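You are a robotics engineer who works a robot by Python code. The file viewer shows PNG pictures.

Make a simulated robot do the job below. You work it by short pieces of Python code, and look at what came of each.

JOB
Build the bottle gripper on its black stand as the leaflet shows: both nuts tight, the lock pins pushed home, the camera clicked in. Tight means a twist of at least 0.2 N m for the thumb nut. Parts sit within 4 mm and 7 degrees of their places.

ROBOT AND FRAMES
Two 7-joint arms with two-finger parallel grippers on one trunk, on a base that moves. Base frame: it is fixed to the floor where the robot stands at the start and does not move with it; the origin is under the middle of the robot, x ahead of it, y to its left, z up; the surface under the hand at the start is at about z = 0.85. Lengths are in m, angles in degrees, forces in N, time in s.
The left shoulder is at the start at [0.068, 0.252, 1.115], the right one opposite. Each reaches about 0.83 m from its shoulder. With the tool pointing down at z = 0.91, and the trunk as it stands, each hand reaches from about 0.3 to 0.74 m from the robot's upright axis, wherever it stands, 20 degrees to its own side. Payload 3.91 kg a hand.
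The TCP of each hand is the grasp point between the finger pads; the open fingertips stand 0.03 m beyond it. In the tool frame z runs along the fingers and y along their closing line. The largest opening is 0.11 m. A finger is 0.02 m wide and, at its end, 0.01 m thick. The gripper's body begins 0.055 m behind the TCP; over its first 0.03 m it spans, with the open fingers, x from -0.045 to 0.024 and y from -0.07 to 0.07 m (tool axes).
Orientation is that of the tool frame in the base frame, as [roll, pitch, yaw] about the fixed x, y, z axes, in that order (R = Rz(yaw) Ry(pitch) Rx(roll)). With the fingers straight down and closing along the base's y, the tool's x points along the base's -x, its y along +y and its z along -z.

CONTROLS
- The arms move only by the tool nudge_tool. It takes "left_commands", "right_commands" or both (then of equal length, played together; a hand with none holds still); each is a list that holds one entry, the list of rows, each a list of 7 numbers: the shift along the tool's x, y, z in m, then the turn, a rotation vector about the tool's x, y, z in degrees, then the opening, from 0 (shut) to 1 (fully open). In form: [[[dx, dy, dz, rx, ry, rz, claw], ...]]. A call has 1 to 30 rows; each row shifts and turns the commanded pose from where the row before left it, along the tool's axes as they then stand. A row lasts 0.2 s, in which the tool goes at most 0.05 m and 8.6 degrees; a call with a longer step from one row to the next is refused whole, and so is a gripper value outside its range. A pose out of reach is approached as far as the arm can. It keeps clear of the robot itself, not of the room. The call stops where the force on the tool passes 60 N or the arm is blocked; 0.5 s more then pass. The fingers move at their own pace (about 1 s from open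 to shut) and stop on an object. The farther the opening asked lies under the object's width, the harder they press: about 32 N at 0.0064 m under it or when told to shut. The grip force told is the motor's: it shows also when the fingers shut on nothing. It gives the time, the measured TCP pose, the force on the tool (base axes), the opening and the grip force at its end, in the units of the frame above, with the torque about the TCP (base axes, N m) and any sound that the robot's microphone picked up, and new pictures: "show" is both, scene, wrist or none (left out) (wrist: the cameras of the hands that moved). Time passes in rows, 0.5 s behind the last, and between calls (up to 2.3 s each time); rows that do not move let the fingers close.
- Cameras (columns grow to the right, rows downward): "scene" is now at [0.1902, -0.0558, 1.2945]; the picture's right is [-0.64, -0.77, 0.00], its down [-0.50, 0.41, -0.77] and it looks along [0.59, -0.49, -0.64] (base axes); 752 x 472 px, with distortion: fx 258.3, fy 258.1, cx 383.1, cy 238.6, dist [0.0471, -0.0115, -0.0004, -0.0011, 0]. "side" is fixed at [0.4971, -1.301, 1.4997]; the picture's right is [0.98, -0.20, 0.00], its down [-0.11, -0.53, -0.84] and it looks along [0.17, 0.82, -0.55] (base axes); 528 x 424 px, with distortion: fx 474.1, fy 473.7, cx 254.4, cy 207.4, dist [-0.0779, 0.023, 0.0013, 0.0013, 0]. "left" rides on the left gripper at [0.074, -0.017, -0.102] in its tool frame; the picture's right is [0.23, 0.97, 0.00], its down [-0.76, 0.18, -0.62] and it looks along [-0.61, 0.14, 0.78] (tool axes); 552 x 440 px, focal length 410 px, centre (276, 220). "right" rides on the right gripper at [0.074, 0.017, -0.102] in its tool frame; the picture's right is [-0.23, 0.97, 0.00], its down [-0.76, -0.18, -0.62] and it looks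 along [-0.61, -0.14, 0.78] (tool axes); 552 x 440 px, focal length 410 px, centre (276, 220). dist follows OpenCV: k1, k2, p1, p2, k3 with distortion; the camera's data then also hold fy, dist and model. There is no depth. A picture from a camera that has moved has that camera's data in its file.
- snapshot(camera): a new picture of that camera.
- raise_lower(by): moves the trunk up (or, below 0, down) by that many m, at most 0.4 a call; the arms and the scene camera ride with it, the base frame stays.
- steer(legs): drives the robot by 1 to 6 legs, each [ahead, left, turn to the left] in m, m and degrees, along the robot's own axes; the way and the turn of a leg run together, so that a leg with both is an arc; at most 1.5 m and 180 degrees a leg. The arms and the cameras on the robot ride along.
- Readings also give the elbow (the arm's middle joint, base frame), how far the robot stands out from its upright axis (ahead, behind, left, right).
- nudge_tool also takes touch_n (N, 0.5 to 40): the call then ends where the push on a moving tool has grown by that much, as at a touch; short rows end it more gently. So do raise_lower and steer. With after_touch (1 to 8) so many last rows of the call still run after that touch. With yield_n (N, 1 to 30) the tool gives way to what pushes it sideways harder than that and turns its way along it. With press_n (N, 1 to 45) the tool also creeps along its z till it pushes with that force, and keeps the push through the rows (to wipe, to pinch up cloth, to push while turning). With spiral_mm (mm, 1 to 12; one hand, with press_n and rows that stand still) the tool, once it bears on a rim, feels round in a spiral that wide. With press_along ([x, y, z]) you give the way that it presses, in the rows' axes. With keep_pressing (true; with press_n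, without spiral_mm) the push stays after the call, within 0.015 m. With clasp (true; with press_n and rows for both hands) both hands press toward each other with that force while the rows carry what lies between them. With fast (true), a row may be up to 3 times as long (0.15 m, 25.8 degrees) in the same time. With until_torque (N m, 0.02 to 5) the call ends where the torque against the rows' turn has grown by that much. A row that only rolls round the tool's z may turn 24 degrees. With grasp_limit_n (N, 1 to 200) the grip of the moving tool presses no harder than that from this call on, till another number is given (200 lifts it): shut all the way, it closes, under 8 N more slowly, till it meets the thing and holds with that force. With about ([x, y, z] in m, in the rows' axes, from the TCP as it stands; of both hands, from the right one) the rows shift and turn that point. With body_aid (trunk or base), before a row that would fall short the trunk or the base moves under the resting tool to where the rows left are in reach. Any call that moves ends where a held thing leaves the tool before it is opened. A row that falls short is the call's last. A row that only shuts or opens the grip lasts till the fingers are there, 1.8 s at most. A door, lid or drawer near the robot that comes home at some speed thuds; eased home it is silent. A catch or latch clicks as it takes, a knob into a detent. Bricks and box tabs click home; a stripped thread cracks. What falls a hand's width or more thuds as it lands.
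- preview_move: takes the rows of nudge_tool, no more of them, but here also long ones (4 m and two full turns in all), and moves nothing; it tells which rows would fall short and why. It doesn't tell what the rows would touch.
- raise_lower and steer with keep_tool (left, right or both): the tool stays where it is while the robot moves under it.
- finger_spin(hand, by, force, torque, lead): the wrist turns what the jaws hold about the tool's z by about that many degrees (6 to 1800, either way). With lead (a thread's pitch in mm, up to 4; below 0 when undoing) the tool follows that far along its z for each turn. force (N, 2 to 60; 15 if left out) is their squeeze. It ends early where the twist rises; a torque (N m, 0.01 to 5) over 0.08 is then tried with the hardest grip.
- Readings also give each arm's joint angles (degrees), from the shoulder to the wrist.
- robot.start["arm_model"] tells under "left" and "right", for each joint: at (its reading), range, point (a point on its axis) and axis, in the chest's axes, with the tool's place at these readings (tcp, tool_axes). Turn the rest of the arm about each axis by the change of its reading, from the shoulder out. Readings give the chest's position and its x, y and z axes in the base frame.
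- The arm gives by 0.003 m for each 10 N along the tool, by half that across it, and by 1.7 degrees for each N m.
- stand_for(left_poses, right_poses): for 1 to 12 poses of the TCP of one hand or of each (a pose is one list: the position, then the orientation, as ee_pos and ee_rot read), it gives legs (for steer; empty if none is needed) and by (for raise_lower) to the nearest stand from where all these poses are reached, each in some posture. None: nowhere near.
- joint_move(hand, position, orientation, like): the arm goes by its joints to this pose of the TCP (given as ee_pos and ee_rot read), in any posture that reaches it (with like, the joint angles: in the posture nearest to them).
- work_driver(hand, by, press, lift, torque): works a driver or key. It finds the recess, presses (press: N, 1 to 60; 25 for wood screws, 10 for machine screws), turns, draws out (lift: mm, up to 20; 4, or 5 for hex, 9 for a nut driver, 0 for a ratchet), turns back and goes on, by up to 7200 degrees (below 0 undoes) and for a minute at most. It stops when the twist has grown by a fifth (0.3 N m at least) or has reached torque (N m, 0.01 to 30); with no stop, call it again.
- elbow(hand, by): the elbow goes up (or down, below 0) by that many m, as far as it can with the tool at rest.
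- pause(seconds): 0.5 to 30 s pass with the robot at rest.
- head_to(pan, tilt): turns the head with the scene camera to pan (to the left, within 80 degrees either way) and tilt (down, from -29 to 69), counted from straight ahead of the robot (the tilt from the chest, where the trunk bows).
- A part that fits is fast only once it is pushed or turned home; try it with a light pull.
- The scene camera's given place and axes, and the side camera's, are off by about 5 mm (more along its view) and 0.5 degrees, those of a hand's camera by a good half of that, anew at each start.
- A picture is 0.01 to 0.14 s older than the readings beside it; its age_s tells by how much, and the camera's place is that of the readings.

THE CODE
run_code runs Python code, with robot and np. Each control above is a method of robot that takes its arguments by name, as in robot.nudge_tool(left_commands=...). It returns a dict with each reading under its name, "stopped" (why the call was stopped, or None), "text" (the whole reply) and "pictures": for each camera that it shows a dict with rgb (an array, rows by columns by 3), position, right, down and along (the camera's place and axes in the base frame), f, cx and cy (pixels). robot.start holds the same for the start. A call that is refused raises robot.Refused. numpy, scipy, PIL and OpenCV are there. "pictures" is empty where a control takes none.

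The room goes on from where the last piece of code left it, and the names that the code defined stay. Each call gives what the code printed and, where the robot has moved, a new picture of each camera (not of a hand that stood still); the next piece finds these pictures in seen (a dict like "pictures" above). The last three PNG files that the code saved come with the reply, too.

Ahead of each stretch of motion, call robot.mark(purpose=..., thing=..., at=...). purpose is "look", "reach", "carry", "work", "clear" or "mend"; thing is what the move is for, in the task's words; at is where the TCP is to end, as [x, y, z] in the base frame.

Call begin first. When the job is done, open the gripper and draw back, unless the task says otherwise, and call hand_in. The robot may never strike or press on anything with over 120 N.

Request:
begin()

```text
The code runs in /workdir/runs/start0.
time: 0.0
left_ee_pos: [0.4326, -0.0024, 1.1894]
left_ee_rot: [-179.9, 0.0, -179.9]
left_ft_force: [-0.1, -0.7, -0.4]
left_moment: [0.01, 0.02, 0.02]
left_grip_width: 0.1101
left_finger_force: 0.0
left_joint angles: [144.0, 9.2, -75.4, 83.9, 114.4, -109.7, 82.2]
left_elbow: [0.3657, 0.2762, 1.2629]
right_ee_pos: [0.3069, -0.4169, 1.1335]
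right_ee_rot: [-180.0, 0.0, 180.0]
right_ft_force: [-0.6, 0.2, 0.3]
right_moment: [-0.02, -0.04, 0.0]
right_grip_width: 0.1098
right_finger_force: 0.2
right_joint angles: [51.6, 110.5, 6.6, 123.3, 123.4, -103.3, 34.2]
right_elbow: [0.0493, -0.5613, 1.2371]
trunk travel left (down, up): [-0.379, 0.135]
robot x, y, heading: [0.0019, -0.0012, 0.0]
stands out: [0.479, 0.298, 0.345, 0.641]
chest position: [0.0503, -0.0001, 1.1251]
chest axes: [[0.8778, 0.0, -0.4791], [0.0, 1.0, 0.0], [0.4791, 0.0, 0.8778]]
head pan, tilt: [-39.4, 39.9]
at 0 s; pictures: scene, right, left, side
```

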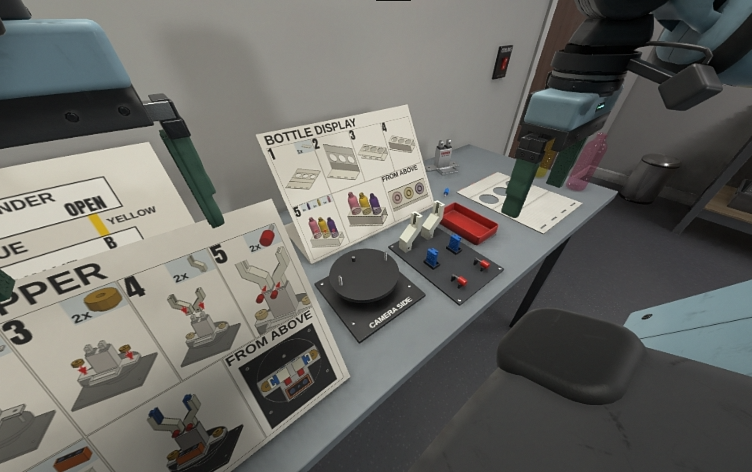

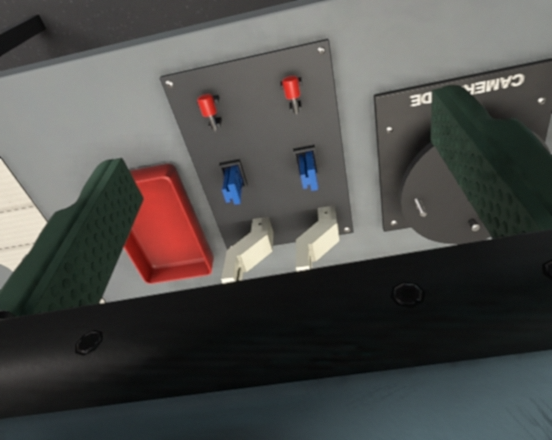

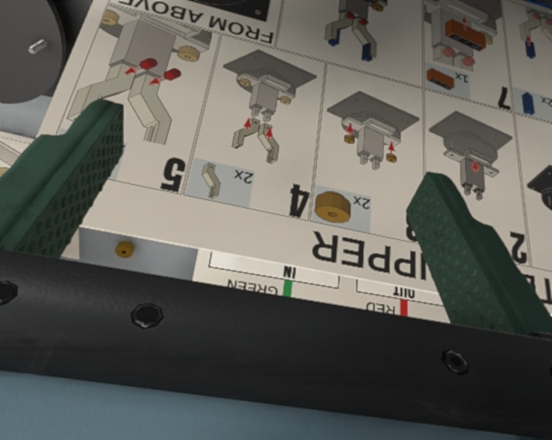

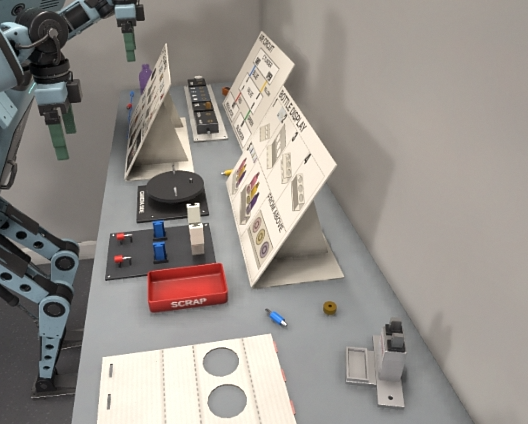

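```python
from PIL import Image
import cv2, json
print(robot.start.keys())
print(robot.start['arm_model'])
for k,v in robot.start['pictures'].items():
    print(k,{a:b for a,b in v.items() if a!='rgb'})
def save(img,name,scale=2,box=None):
    if isinstance(img,dict): img=img['rgb']
    im=Image.fromarray(np.asarray(img).astype(np.uint8))
    if box: im=im.crop(box)
    im=im.resize((int(im.width*scale),int(im.height*scale)),Image.LANCZOS)
    im.save(name)
P0=robot.start['pictures']
save(P0['scene'],'a.png',2.5)
save(P0['side'],'b.png',3)
save(np.rot90(P0['left']['rgb'],2),'c.png',3)
```

```text
dict_keys(['stopped', 'text', 'time', 'left_ee_pos', 'left_ee_rot', 'left_ft_force', 'left_moment', 'left_grip_width', 'left_finger_force', 'left_joint angles', 'left_elbow', 'right_ee_pos', 'right_ee_rot', 'right_ft_force', 'right_moment', 'right_grip_width', 'right_finger_force', 'right_joint angles', 'right_elbow', 'trunk travel left (down, up)', 'robot x, y, heading', 'stands out', 'chest position', 'chest axes', 'head pan, tilt', 'pictures', 'arm_model'])
{'left': {'at': [143.98, 9.24, -75.44, 83.9, 114.36, -109.72, 82.22], 'range': [[-66.0, 170.0], [-23.0, 147.0], [-147.0, 147.0], [2.0, 144.0], [-164.0, 164.0], [-115.0, 115.0], [-172.0, 172.0]], 'point': [[0.02, 0.182, 0.0], [0.02, 0.252, 0.0], [0.0779, 0.268, 0.0797], [0.2098, 0.2768, 0.2739], [0.2226, 0.1929, 0.3319], [0.2122, -0.002, 0.4064], [0.2386, -0.0019, 0.3582]], 'axis': [[0.0, -1.0, 0.0], [-0.8089, 0.0, 0.588], [-0.5804, -0.1606, -0.7984], [0.8066, -0.2481, -0.5365], [0.0497, 0.9329, -0.3568], [-0.8692, -0.1355, -0.4755], [-0.4798, -0.0007, 0.8774]], 'slides': [False, False, False, False, False, False, False], 'tcp': [0.3034, -0.0018, 0.2397], 'tool_axes': [[-0.8774, -0.0002, -0.4798], [-0.0005, 1.0, 0.0005], [0.4798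, 0.0007, -0.8774]]}, 'right': {'at': [51.61, 110.46, 6.57, 123.28, 123.44, -103.29, 34.22], 'range': [[-66.0, 170.0], [-23.0, 147.0], [-147.0, 147.0], [2.0, 144.0], [-164.0, 164.0], [-115.0, 115.0], [-172.0, 172.0]], 'point': [[0.02, -0.182, 0.0], [0.02, -0.252, 0.0], [-0.0074, -0.3455, 0.0217], [-0.0552, -0.5626, 0.0976], [0.0053, -0.5316, 0.1747], [0.1298, -0.4172, 0.2974], [0.1561, -0.4172, 0.2492]], 'axis': [[0.0, -1.0, 0.0], [-0.621, 0.0, -0.7838], [-0.274, -0.9369, 0.2171], [-0.8006, 0.3473, 0.4884], [0.5959, 0.5475, 0.5874], [0.494, -0.8267, 0.2694], [0.4792, 0.0003, -0.8777]], 'slides': [False, False, False, False, False, False, False], 'tcp': [0.2208, -0.4172, 0.1307], 'tool_axes': [[-0.8777, -0.0004, -0.4792], [-0.0005, 1.0, 0.0001], [0.4792, 0.0003, -0.8777]]}}
scene {'position': array([ 0.1902, -0.0558,  1.2945]), 'right': array([-0.6353, -0.7723,  0.    ]), 'down': array([-0.4953,  0.4074, -0.7673]), 'along': array([ 0.5925, -0.4874, -0.6413]), 'f': 258.3, 'cx': 383.1, 'cy': 238.6, 'fy': 258.1, 'dist': array([ 0.0471, -0.0115, -0.0004, -0.0011,  0.    ]), 'model': 'radial', 'age_s': 0.118}
right {'position': array([ 0.2345, -0.4   ,  1.2348]), 'right': array([2.270e-01, 9.739e-01, 4.000e-04]), 'down': array([ 0.7617, -0.1778,  0.623 ]), 'along': array([ 0.6069, -0.1412, -0.7821]), 'f': 410.4, 'cx': 276.0, 'cy': 220.0, 'age_s': 0.122}
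left {'position': array([ 0.3579, -0.0196,  1.2926]), 'right': array([-0.2287,  0.9735,  0.0012]), 'down': array([0.7602, 0.1778, 0.6248]), 'along': array([ 0.6081,  0.1438, -0.7807]), 'f': 410.4, 'cx': 276.0, 'cy': 220.0, 'age_s': 0.128}
side {'position': array([ 0.4971, -1.301 ,  1.4997]), 'right': array([ 0.9788, -0.205 ,  0.    ]), 'down': array([-0.1118, -0.5338, -0.8382]), 'along': array([ 0.1719,  0.8204, -0.5454]), 'f': 474.1, 'cx': 254.4, 'cy': 207.4, 'fy': 473.7, 'dist': array([-0.0779,  0.023 ,  0.0013,  0.0013,  0.    ]), 'model': 'radial', 'age_s': 0.123}
at 0 s; pictures: a.png, b.png, c.png
```

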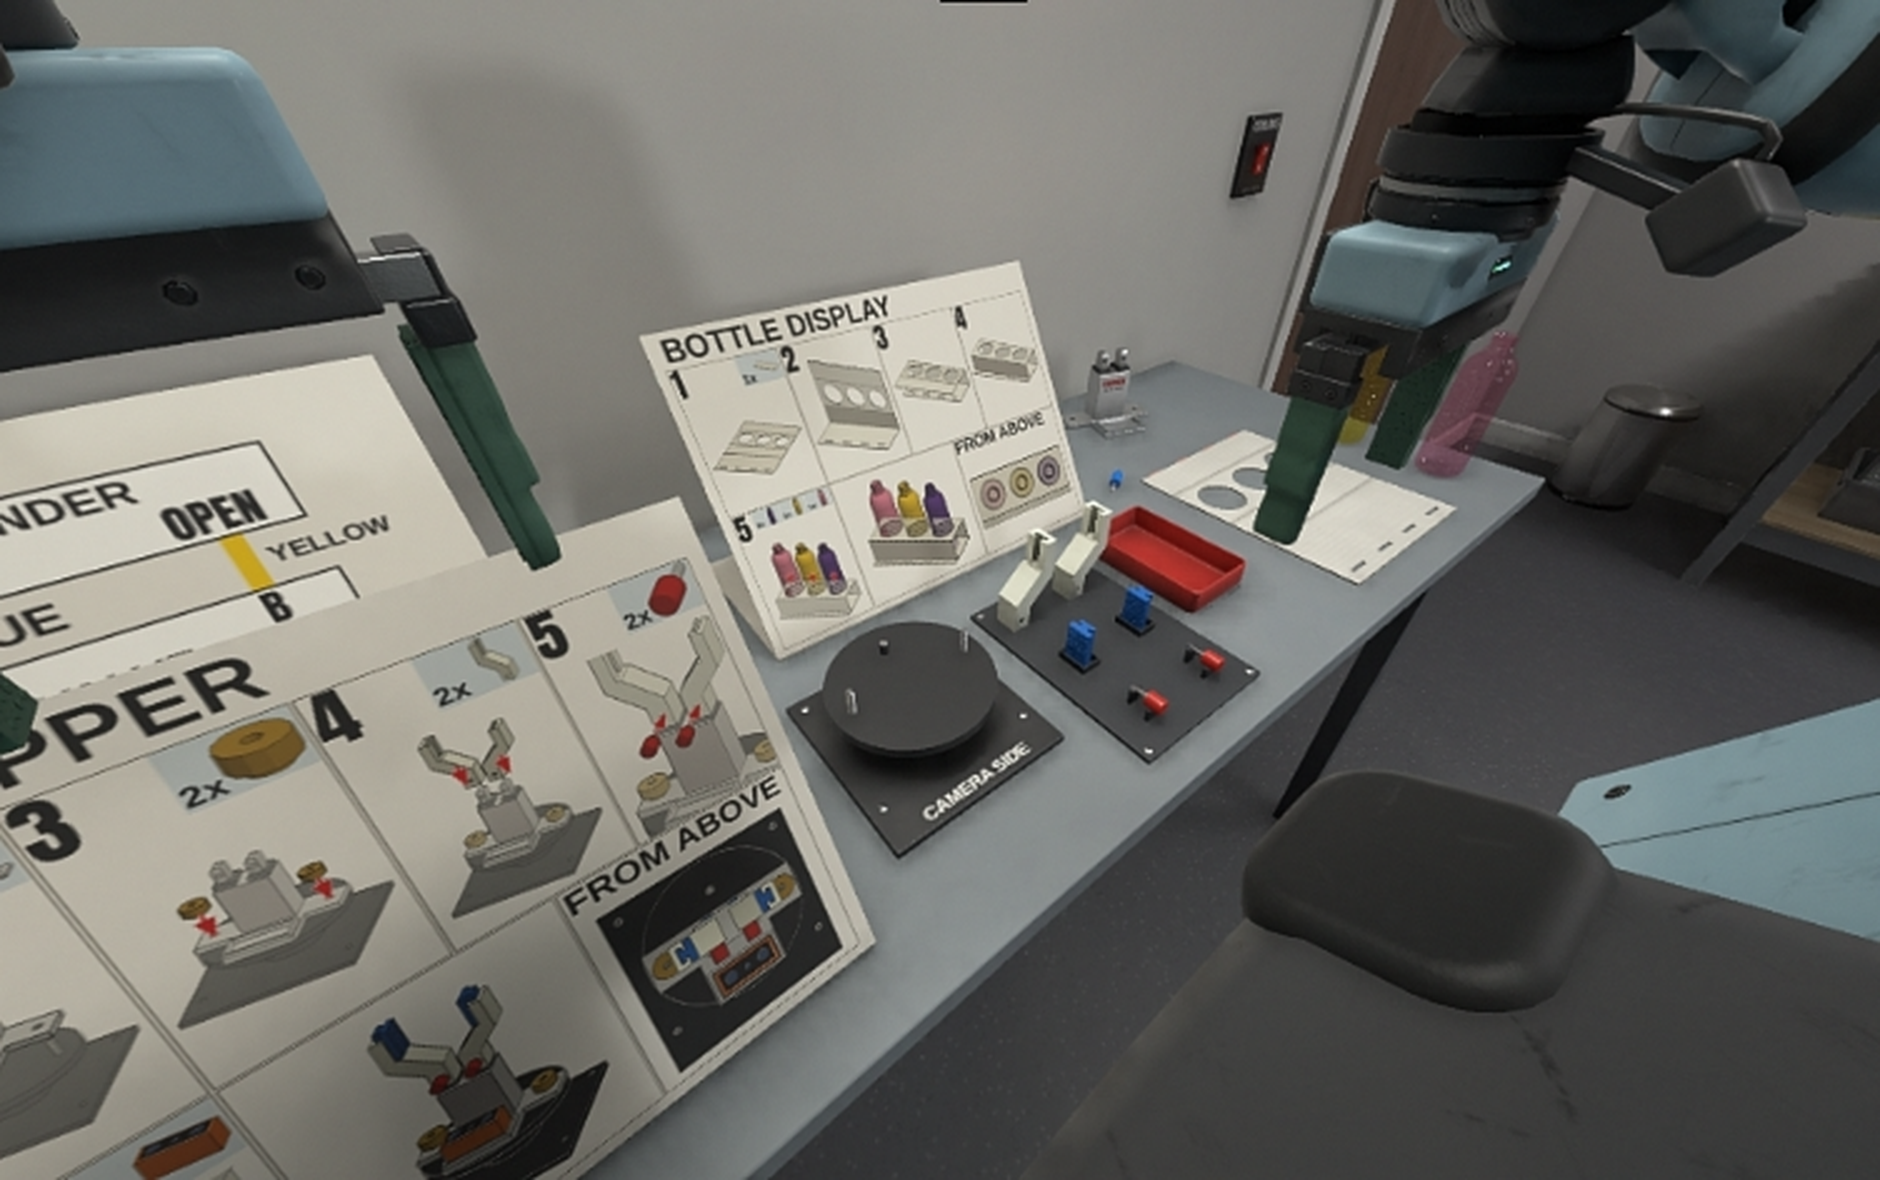

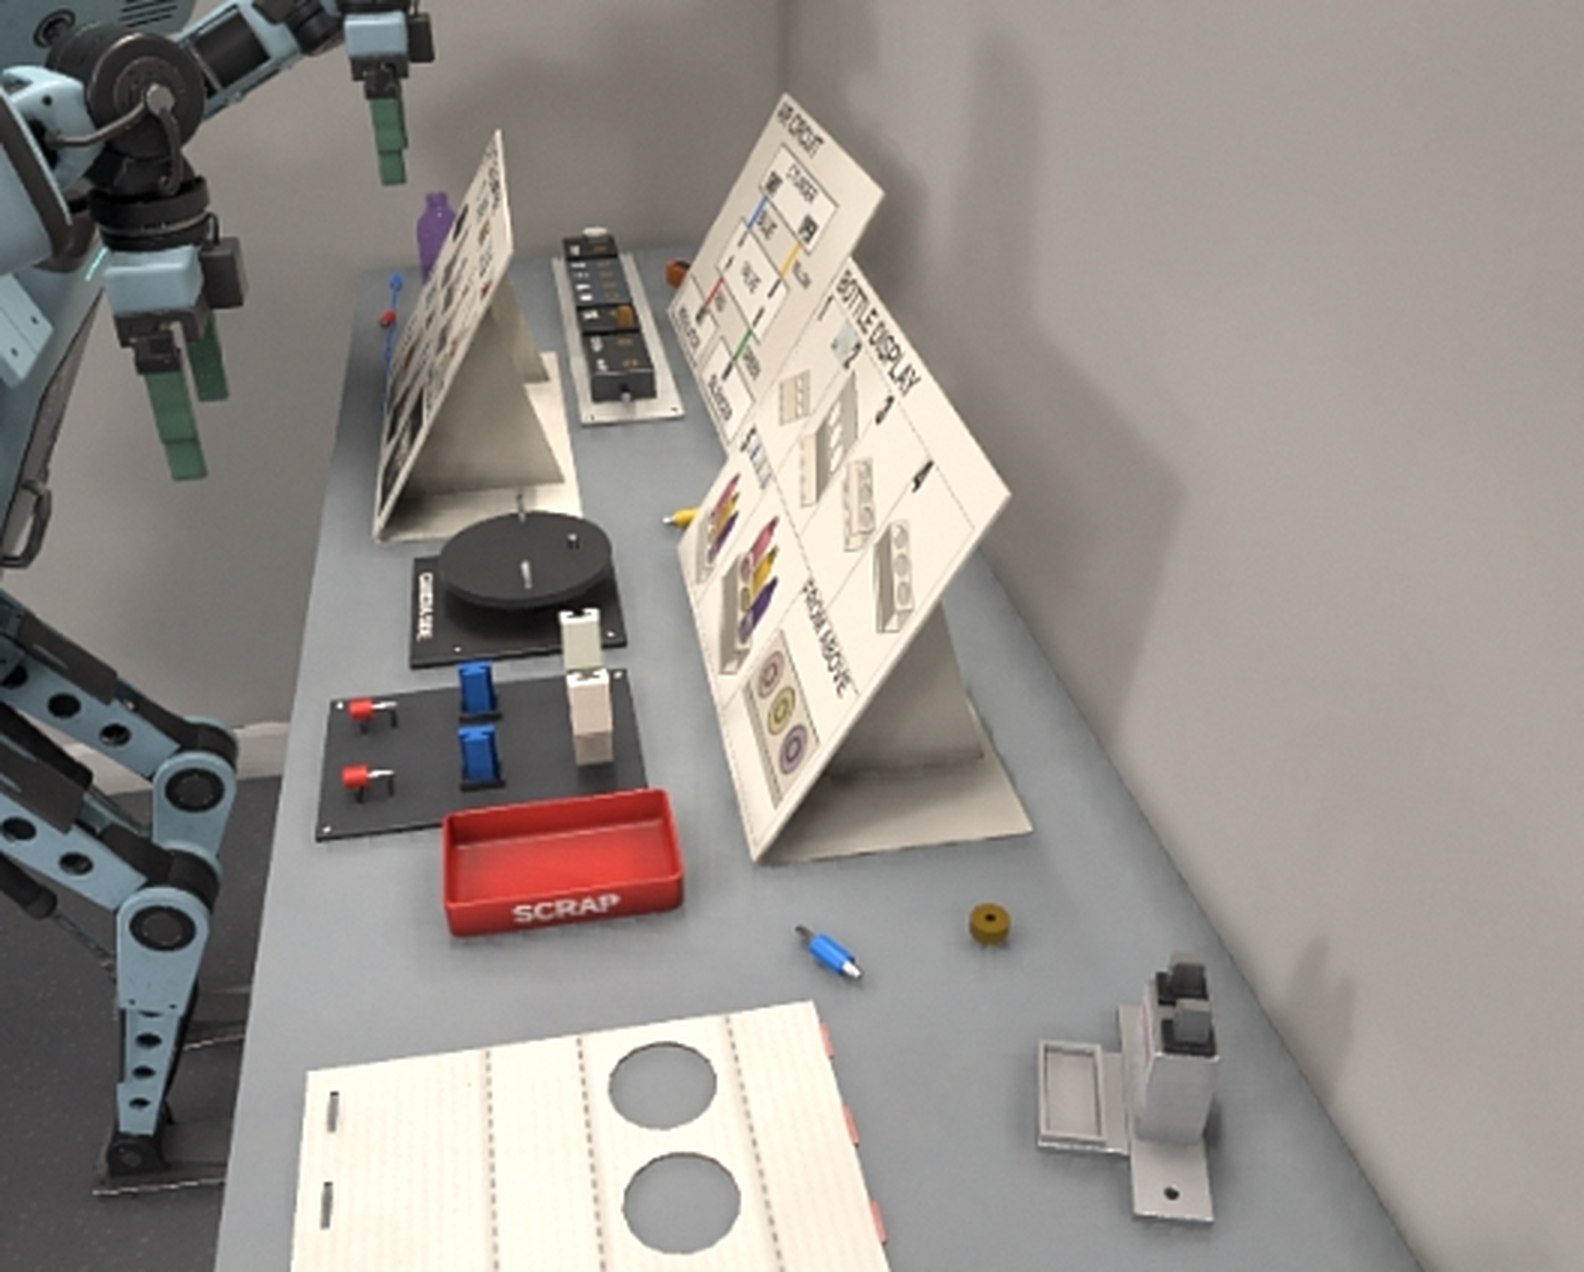

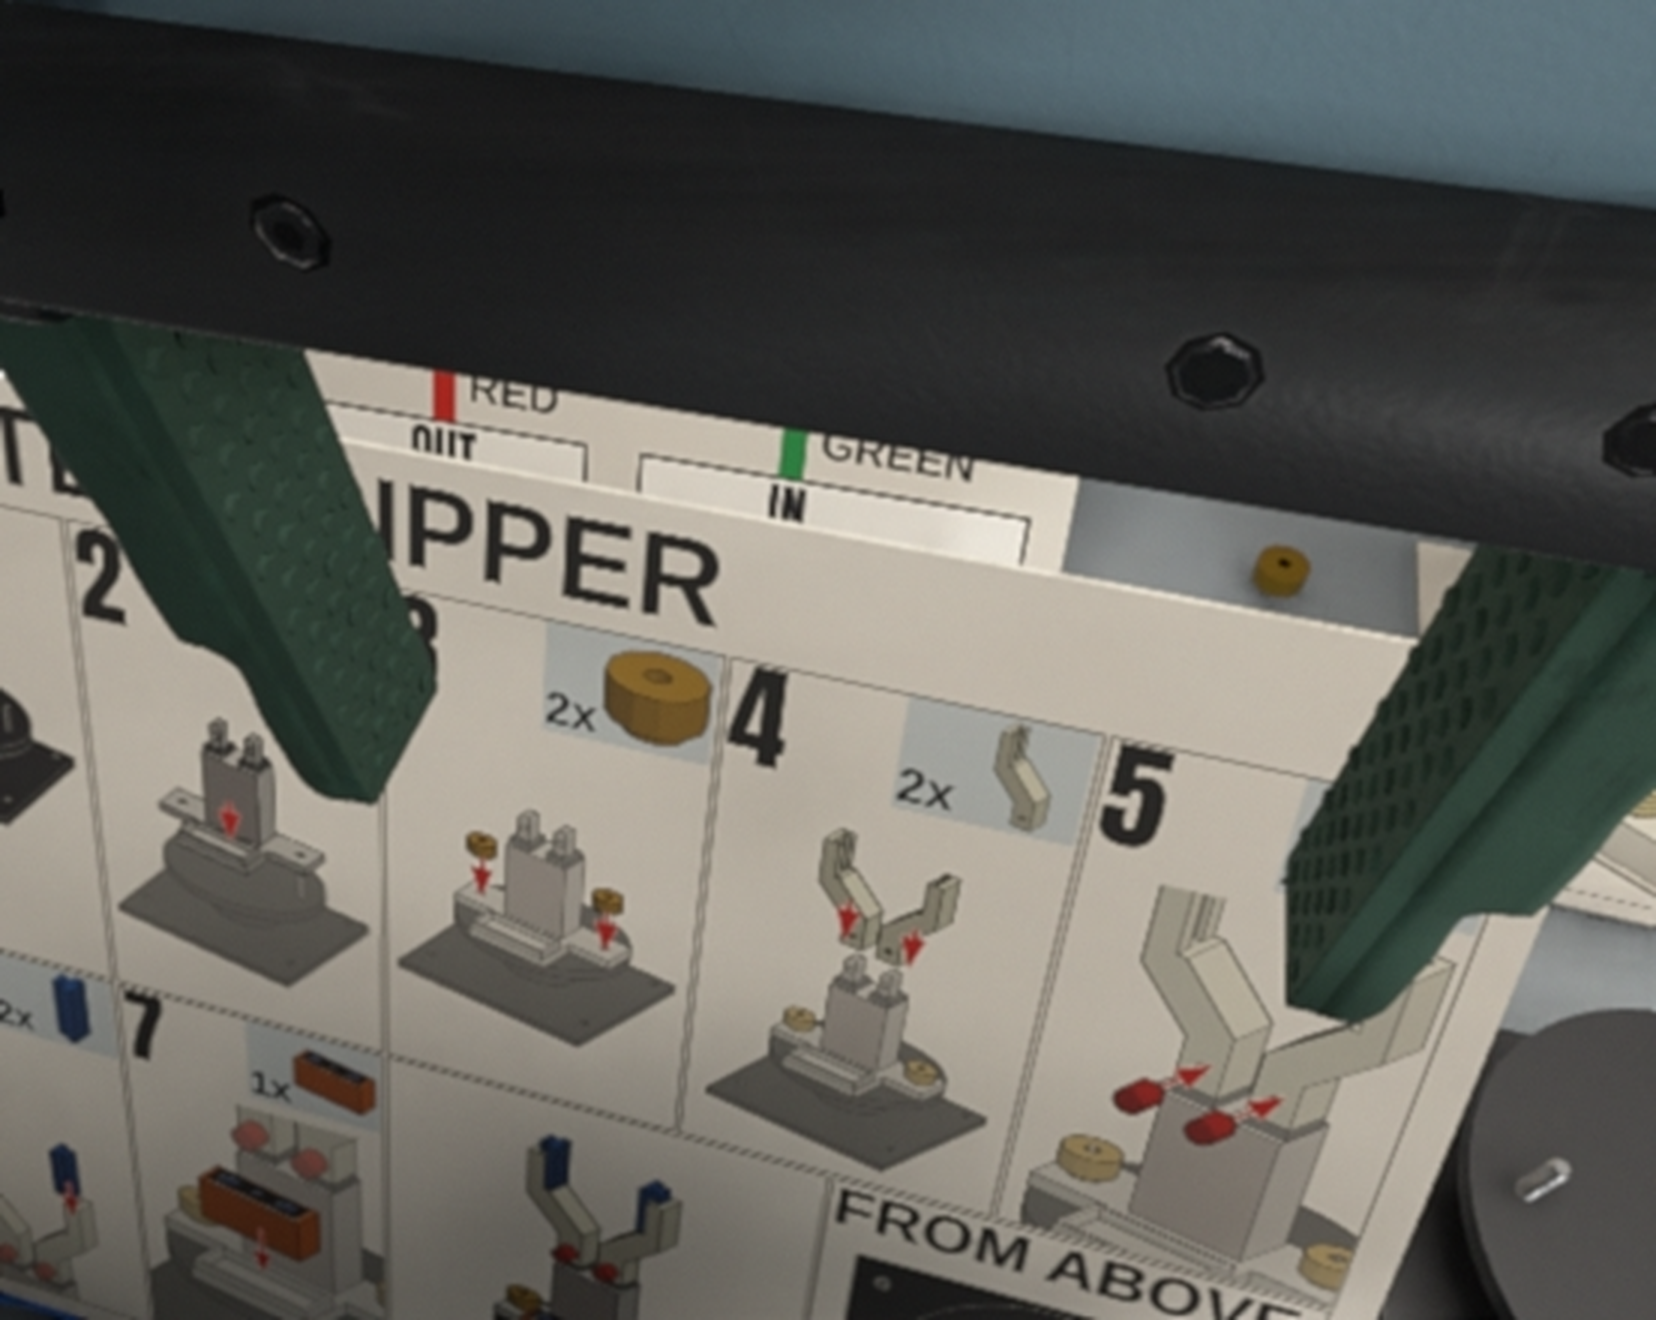

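```python
robot.mark(purpose="look",thing="leaflet",at=[0.4326,-0.0024,1.1894])
r=robot.head_to(pan=15,tilt=32)
print(r['text'])
S1=r['pictures']['scene']
print({a:b for a,b in S1.items() if a!='rgb'})
save(S1,'a.png',2.5)
```

```text
time: 1.6
left_ee_pos: [0.4326, -0.0024, 1.1894]
left_ee_rot: [-179.9, 0.0, -179.9]
left_ft_force: [0.1, -0.3, -0.5]
left_moment: [0.02, 0.02, 0.01]
left_grip_width: 0.1101
left_finger_force: 0.1
left_joint angles: [144.0, 9.2, -75.4, 83.9, 114.4, -109.7, 82.2]
left_elbow: [0.3657, 0.2762, 1.2629]
right_ee_pos: [0.3069, -0.4169, 1.1335]
right_ee_rot: [-180.0, 0.0, 180.0]
right_ft_force: [-0.8, 0.5, 0.5]
right_moment: [0.0, -0.01, 0.0]
right_grip_width: 0.1098
right_finger_force: 0.1
right_joint angles: [51.6, 110.5, 6.6, 123.3, 123.4, -103.3, 34.2]
right_elbow: [0.0493, -0.5613, 1.2371]
trunk travel left (down, up): [-0.379, 0.135]
robot x, y, heading: [0.0019, -0.0012, 0.0]
stands out: [0.479, 0.298, 0.345, 0.641]
chest position: [0.0503, -0.0001, 1.1251]
chest axes: [[0.8778, 0.0, -0.4791], [0.0, 1.0, 0.0], [0.4791, 0.0, 0.8778]]
head pan, tilt: [15.0, 32.0]
{'position': array([0.2119, 0.024 , 1.307 ]), 'right': array([ 0.2593, -0.9658,  0.    ]), 'down': array([-0.5111, -0.1372, -0.8485]), 'along': array([ 0.8195,  0.22  , -0.5292]), 'f': 258.3, 'cx': 383.1, 'cy': 238.6, 'fy': 258.1, 'dist': array([ 0.0471, -0.0115, -0.0004, -0.0011,  0.    ]), 'model': 'radial', 'age_s': 0.113}
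at 2 s; pictures: scene, side, a.png
```

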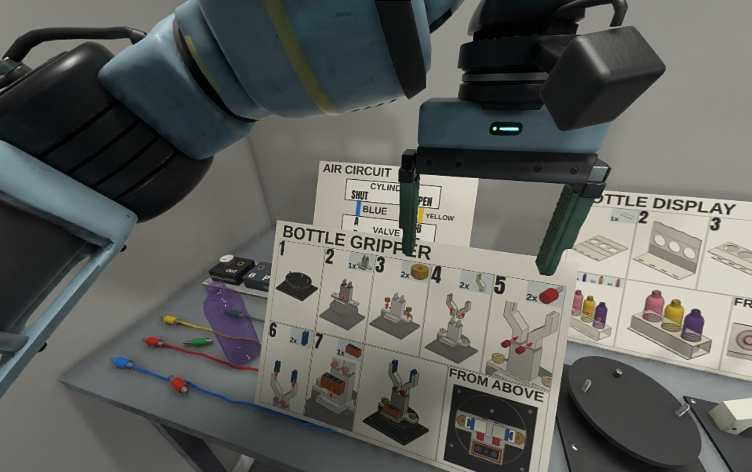

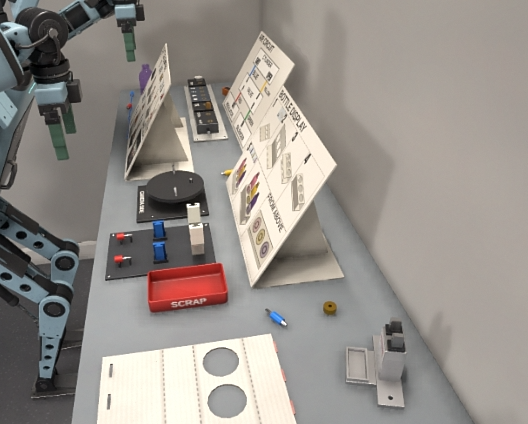

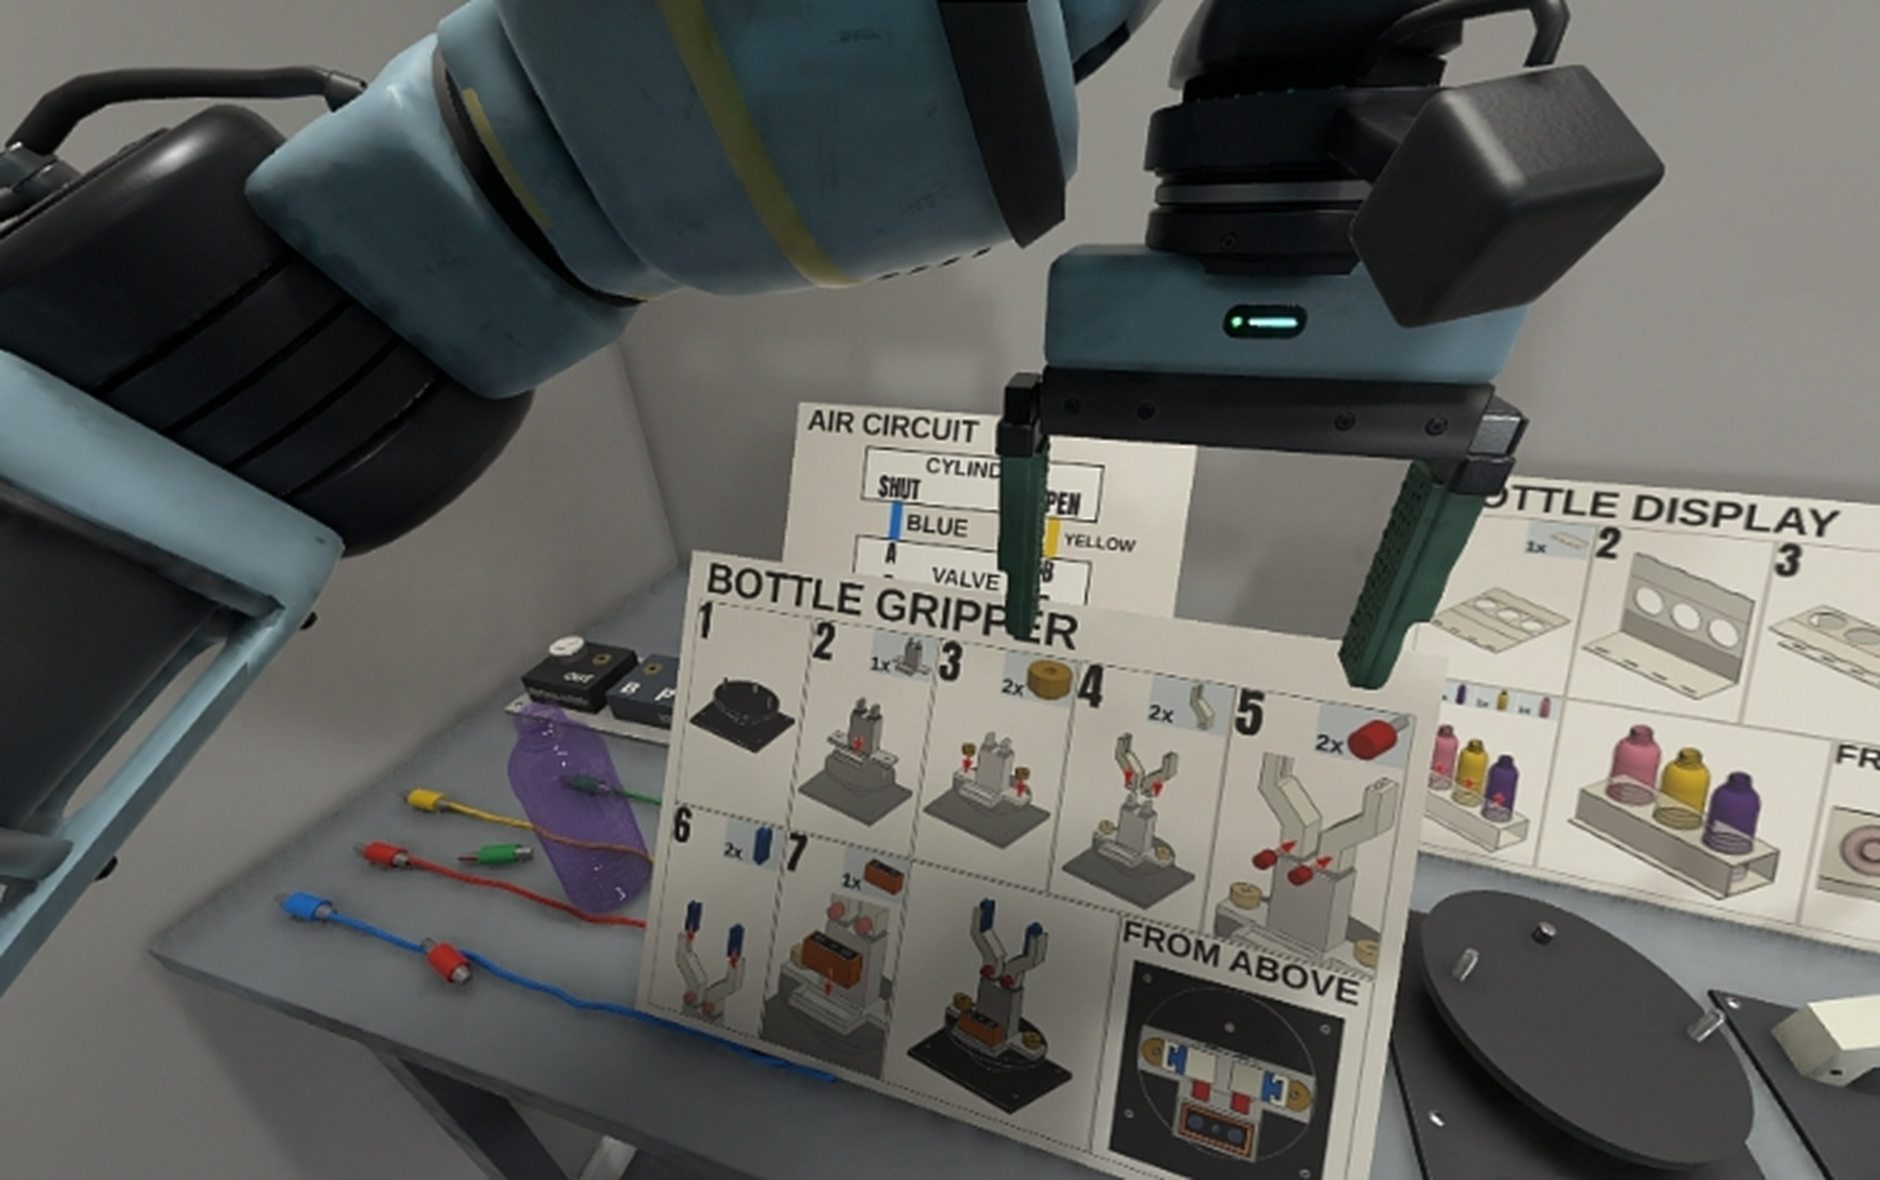

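```python
from scipy.spatial.transform import Rotation as Rot
def snap(cam,n=1):
    ps=[robot.snapshot(camera=cam)['pictures'][cam] for i in range(n)]
    p=dict(ps[0]); p['rgb']=np.mean([q['rgb'].astype(float) for q in ps],0).round().astype(np.uint8)
    return p
def Kd(p):
    K=np.array([[p['f'],0,p['cx']],[0,p.get('fy',p['f']),p['cy']],[0,0,1.]])
    d=np.array(p.get('dist',np.zeros(5)),float)
    return K,d
def ray(p,u,v):
    K,d=Kd(p)
    x,y=cv2.undistortPoints(np.array([[[u,v]]],float),K,d)[0,0]
    w=x*np.array(p['right'])+y*np.array(p['down'])+np.array(p['along'])
    return np.array(p['position'],float),w/np.linalg.norm(w)
def onz(p,u,v,z):
    o,w=ray(p,u,v); return o+w*(z-o[2])/w[2]
def proj(p,X):
    X=np.atleast_2d(np.array(X,float)); K,d=Kd(p)
    R=np.array([p['right'],p['down'],p['along']],float)
    Xc=(X-np.array(p['position']))@R.T
    return cv2.projectPoints(Xc,np.zeros(3),np.zeros(3),K,d)[0].reshape(-1,2)
def tri(*obs):
    A=np.zeros((3,3));b=np.zeros(3)
    for p,u,v in obs:
        o,w=ray(p,u,v);M=np.eye(3)-np.outer(w,w);A+=M;b+=M@o
    X=np.linalg.solve(A,b)
    return X.round(4),[ (proj(p,X)[0]-[u,v]).round(1) for p,u,v in obs]
from PIL import ImageDraw
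def zoom(p,name,box,scale=6,grid=10,pts=None,gain=1.0):
    rgb=p['rgb'] if isinstance(p,dict) else p
    rgb=np.clip(rgb.astype(float)*gain,0,255).astype(np.uint8)
    im=Image.fromarray(rgb).crop(box); im=im.resize((int(im.width*scale),int(im.height*scale)),Image.BICUBIC)
    d=ImageDraw.Draw(im)
    if grid:
        for u in range((box[0]//grid+1)*grid,box[2],grid):
            x=(u-box[0]+.5)*scale; d.line([(x,0),(x,8)],fill=(255,255,0)); d.text((x+2,8),str(u),fill=(255,255,0))
            for v in range((box[1]//grid+1)*grid,box[3],grid):
                y=(v-box[1]+.5)*scale; d.point([(x,y),(x+1,y),(x-1,y),(x,y+1),(x,y-1)],fill=(0,255,255))
        for v in range((box[1]//grid+1)*grid,box[3],grid):
            y=(v-box[1]+.5)*scale; d.line([(0,y),(8,y)],fill=(255,255,0)); d.text((10,y-5),str(v),fill=(255,255,0))
    if pts is not None:
        for u,v in pts:
            x=(u-box[0]+.5)*scale;y=(v-box[1]+.5)*scale
            d.line([(x-5,y),(x+5,y)],fill=(255,0,255));d.line([(x,y-5),(x,y+5)],fill=(255,0,255))
    im.save(name)
S1=snap('scene',6)
print(robot.snapshot(camera='scene')['text'])
zoom(S1,'a.png',(250,230,420,430),8,0,gain=1.3)
zoom(S1,'b.png',(410,250,580,400),8,0,gain=1.3)
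zoom(S1,'c.png',(350,350,560,472),8,0,gain=1.7)
```

```text
taken
at 2 s; pictures: a.png, b.png, c.png
```

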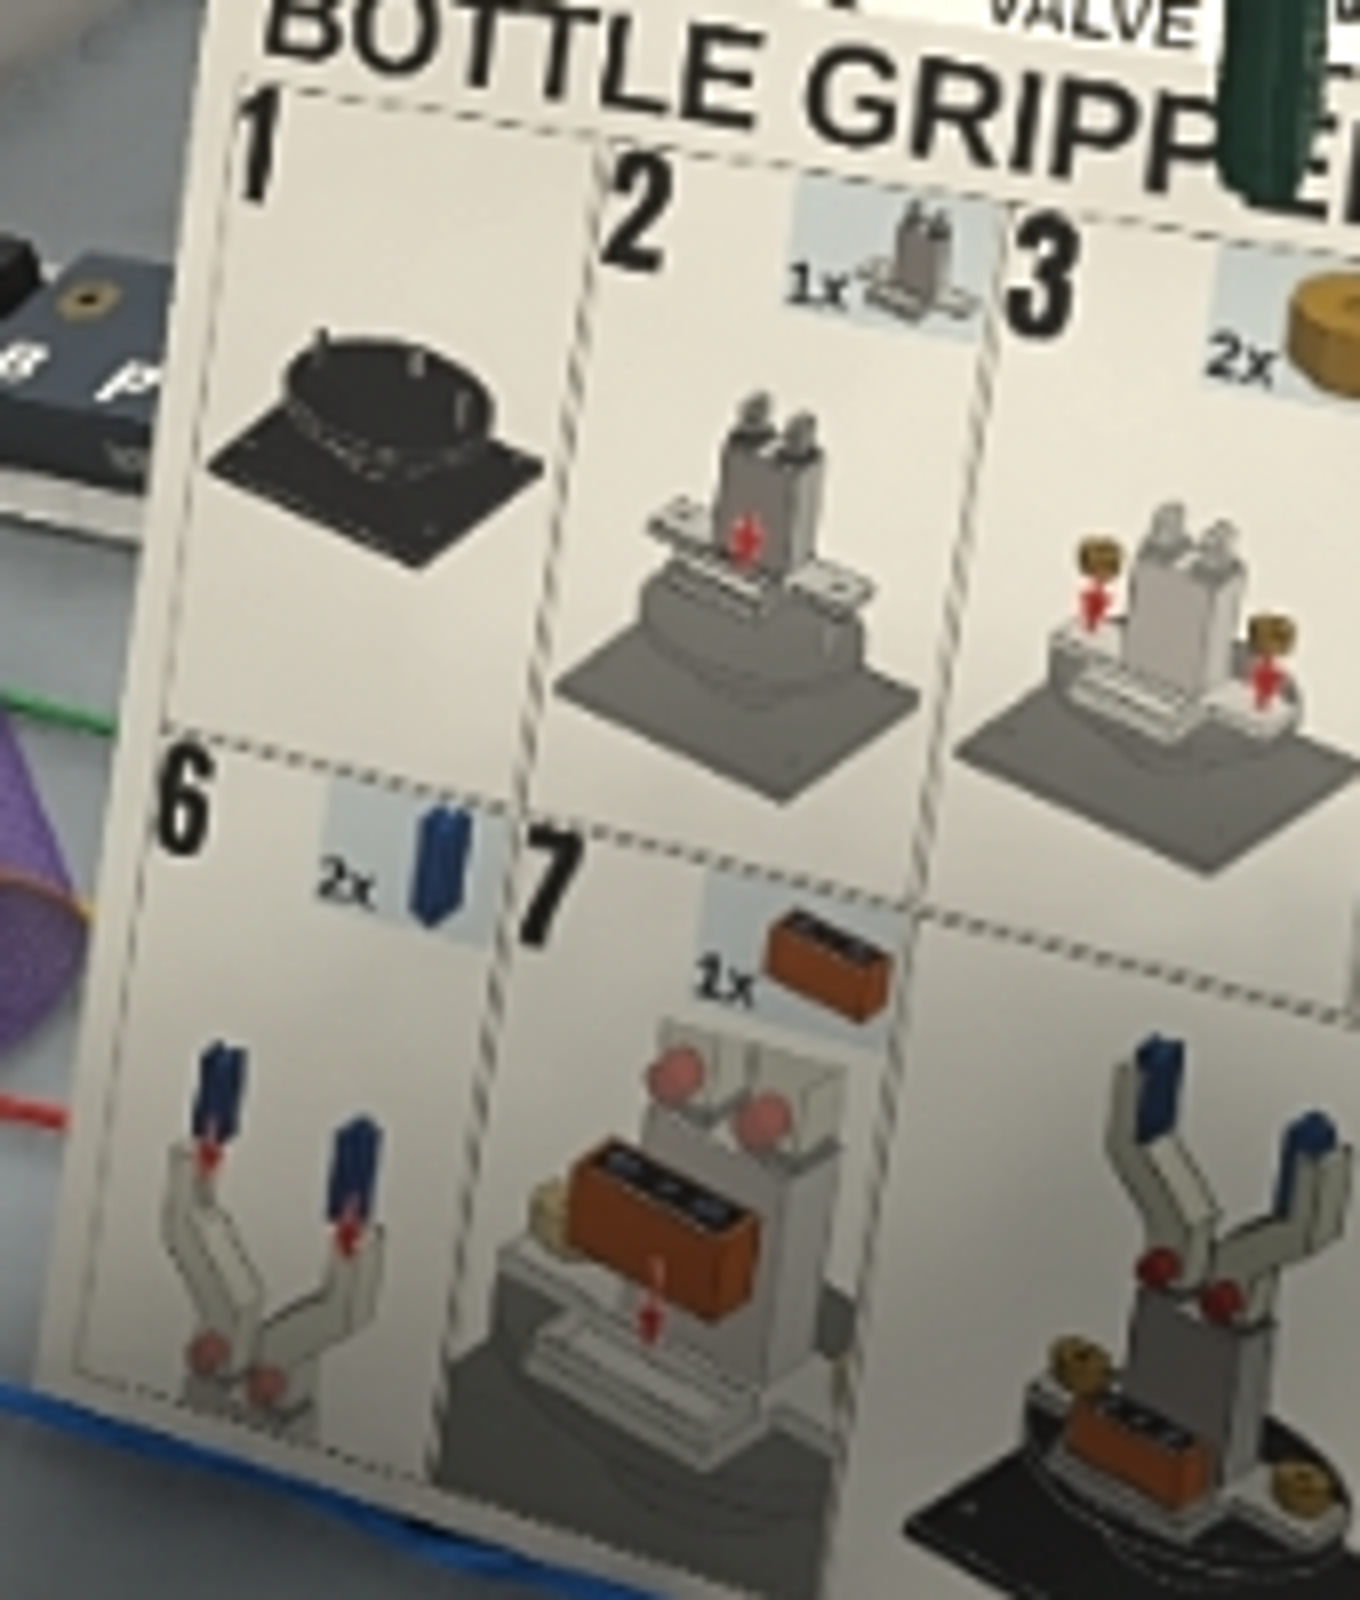

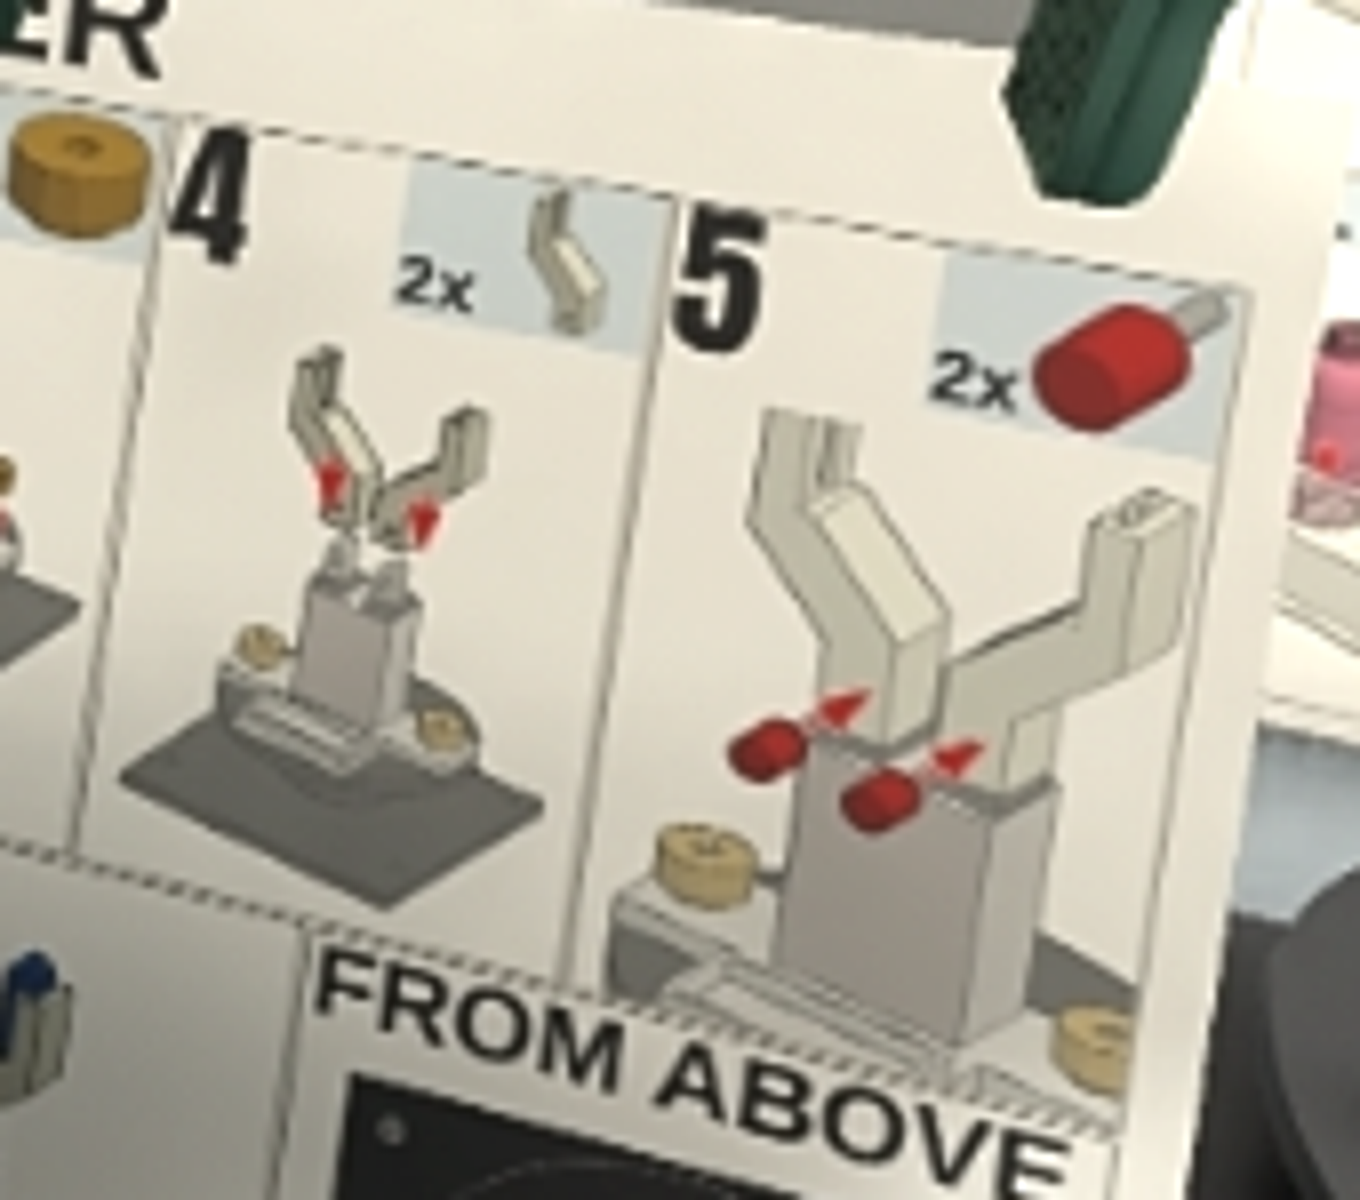

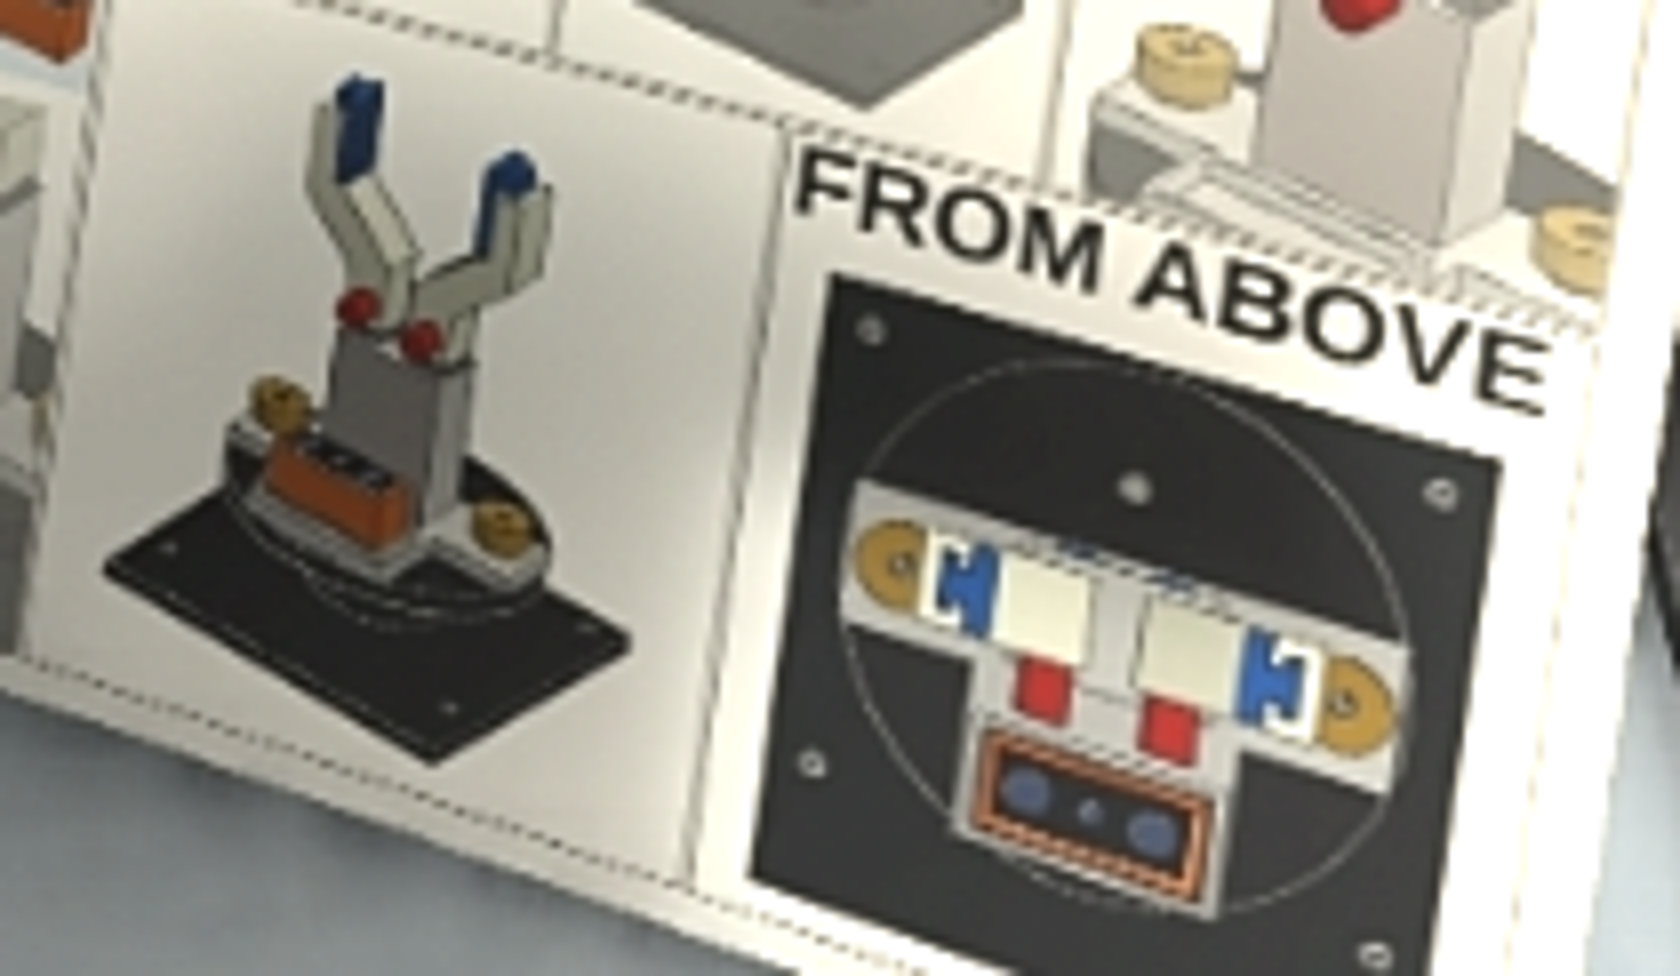

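```python
D0=snap('side',8); R0=snap('right',8); L0=snap('left',8); S0=P0['scene']
zoom(D0,'a.png',(95,150,245,290),9)
zoom(D0,'b.png',(300,280,430,420),9)
zoom(D0,'c.png',(110,50,270,190),9)
```

```text
at 2 s; pictures: a.png, b.png, c.png
```

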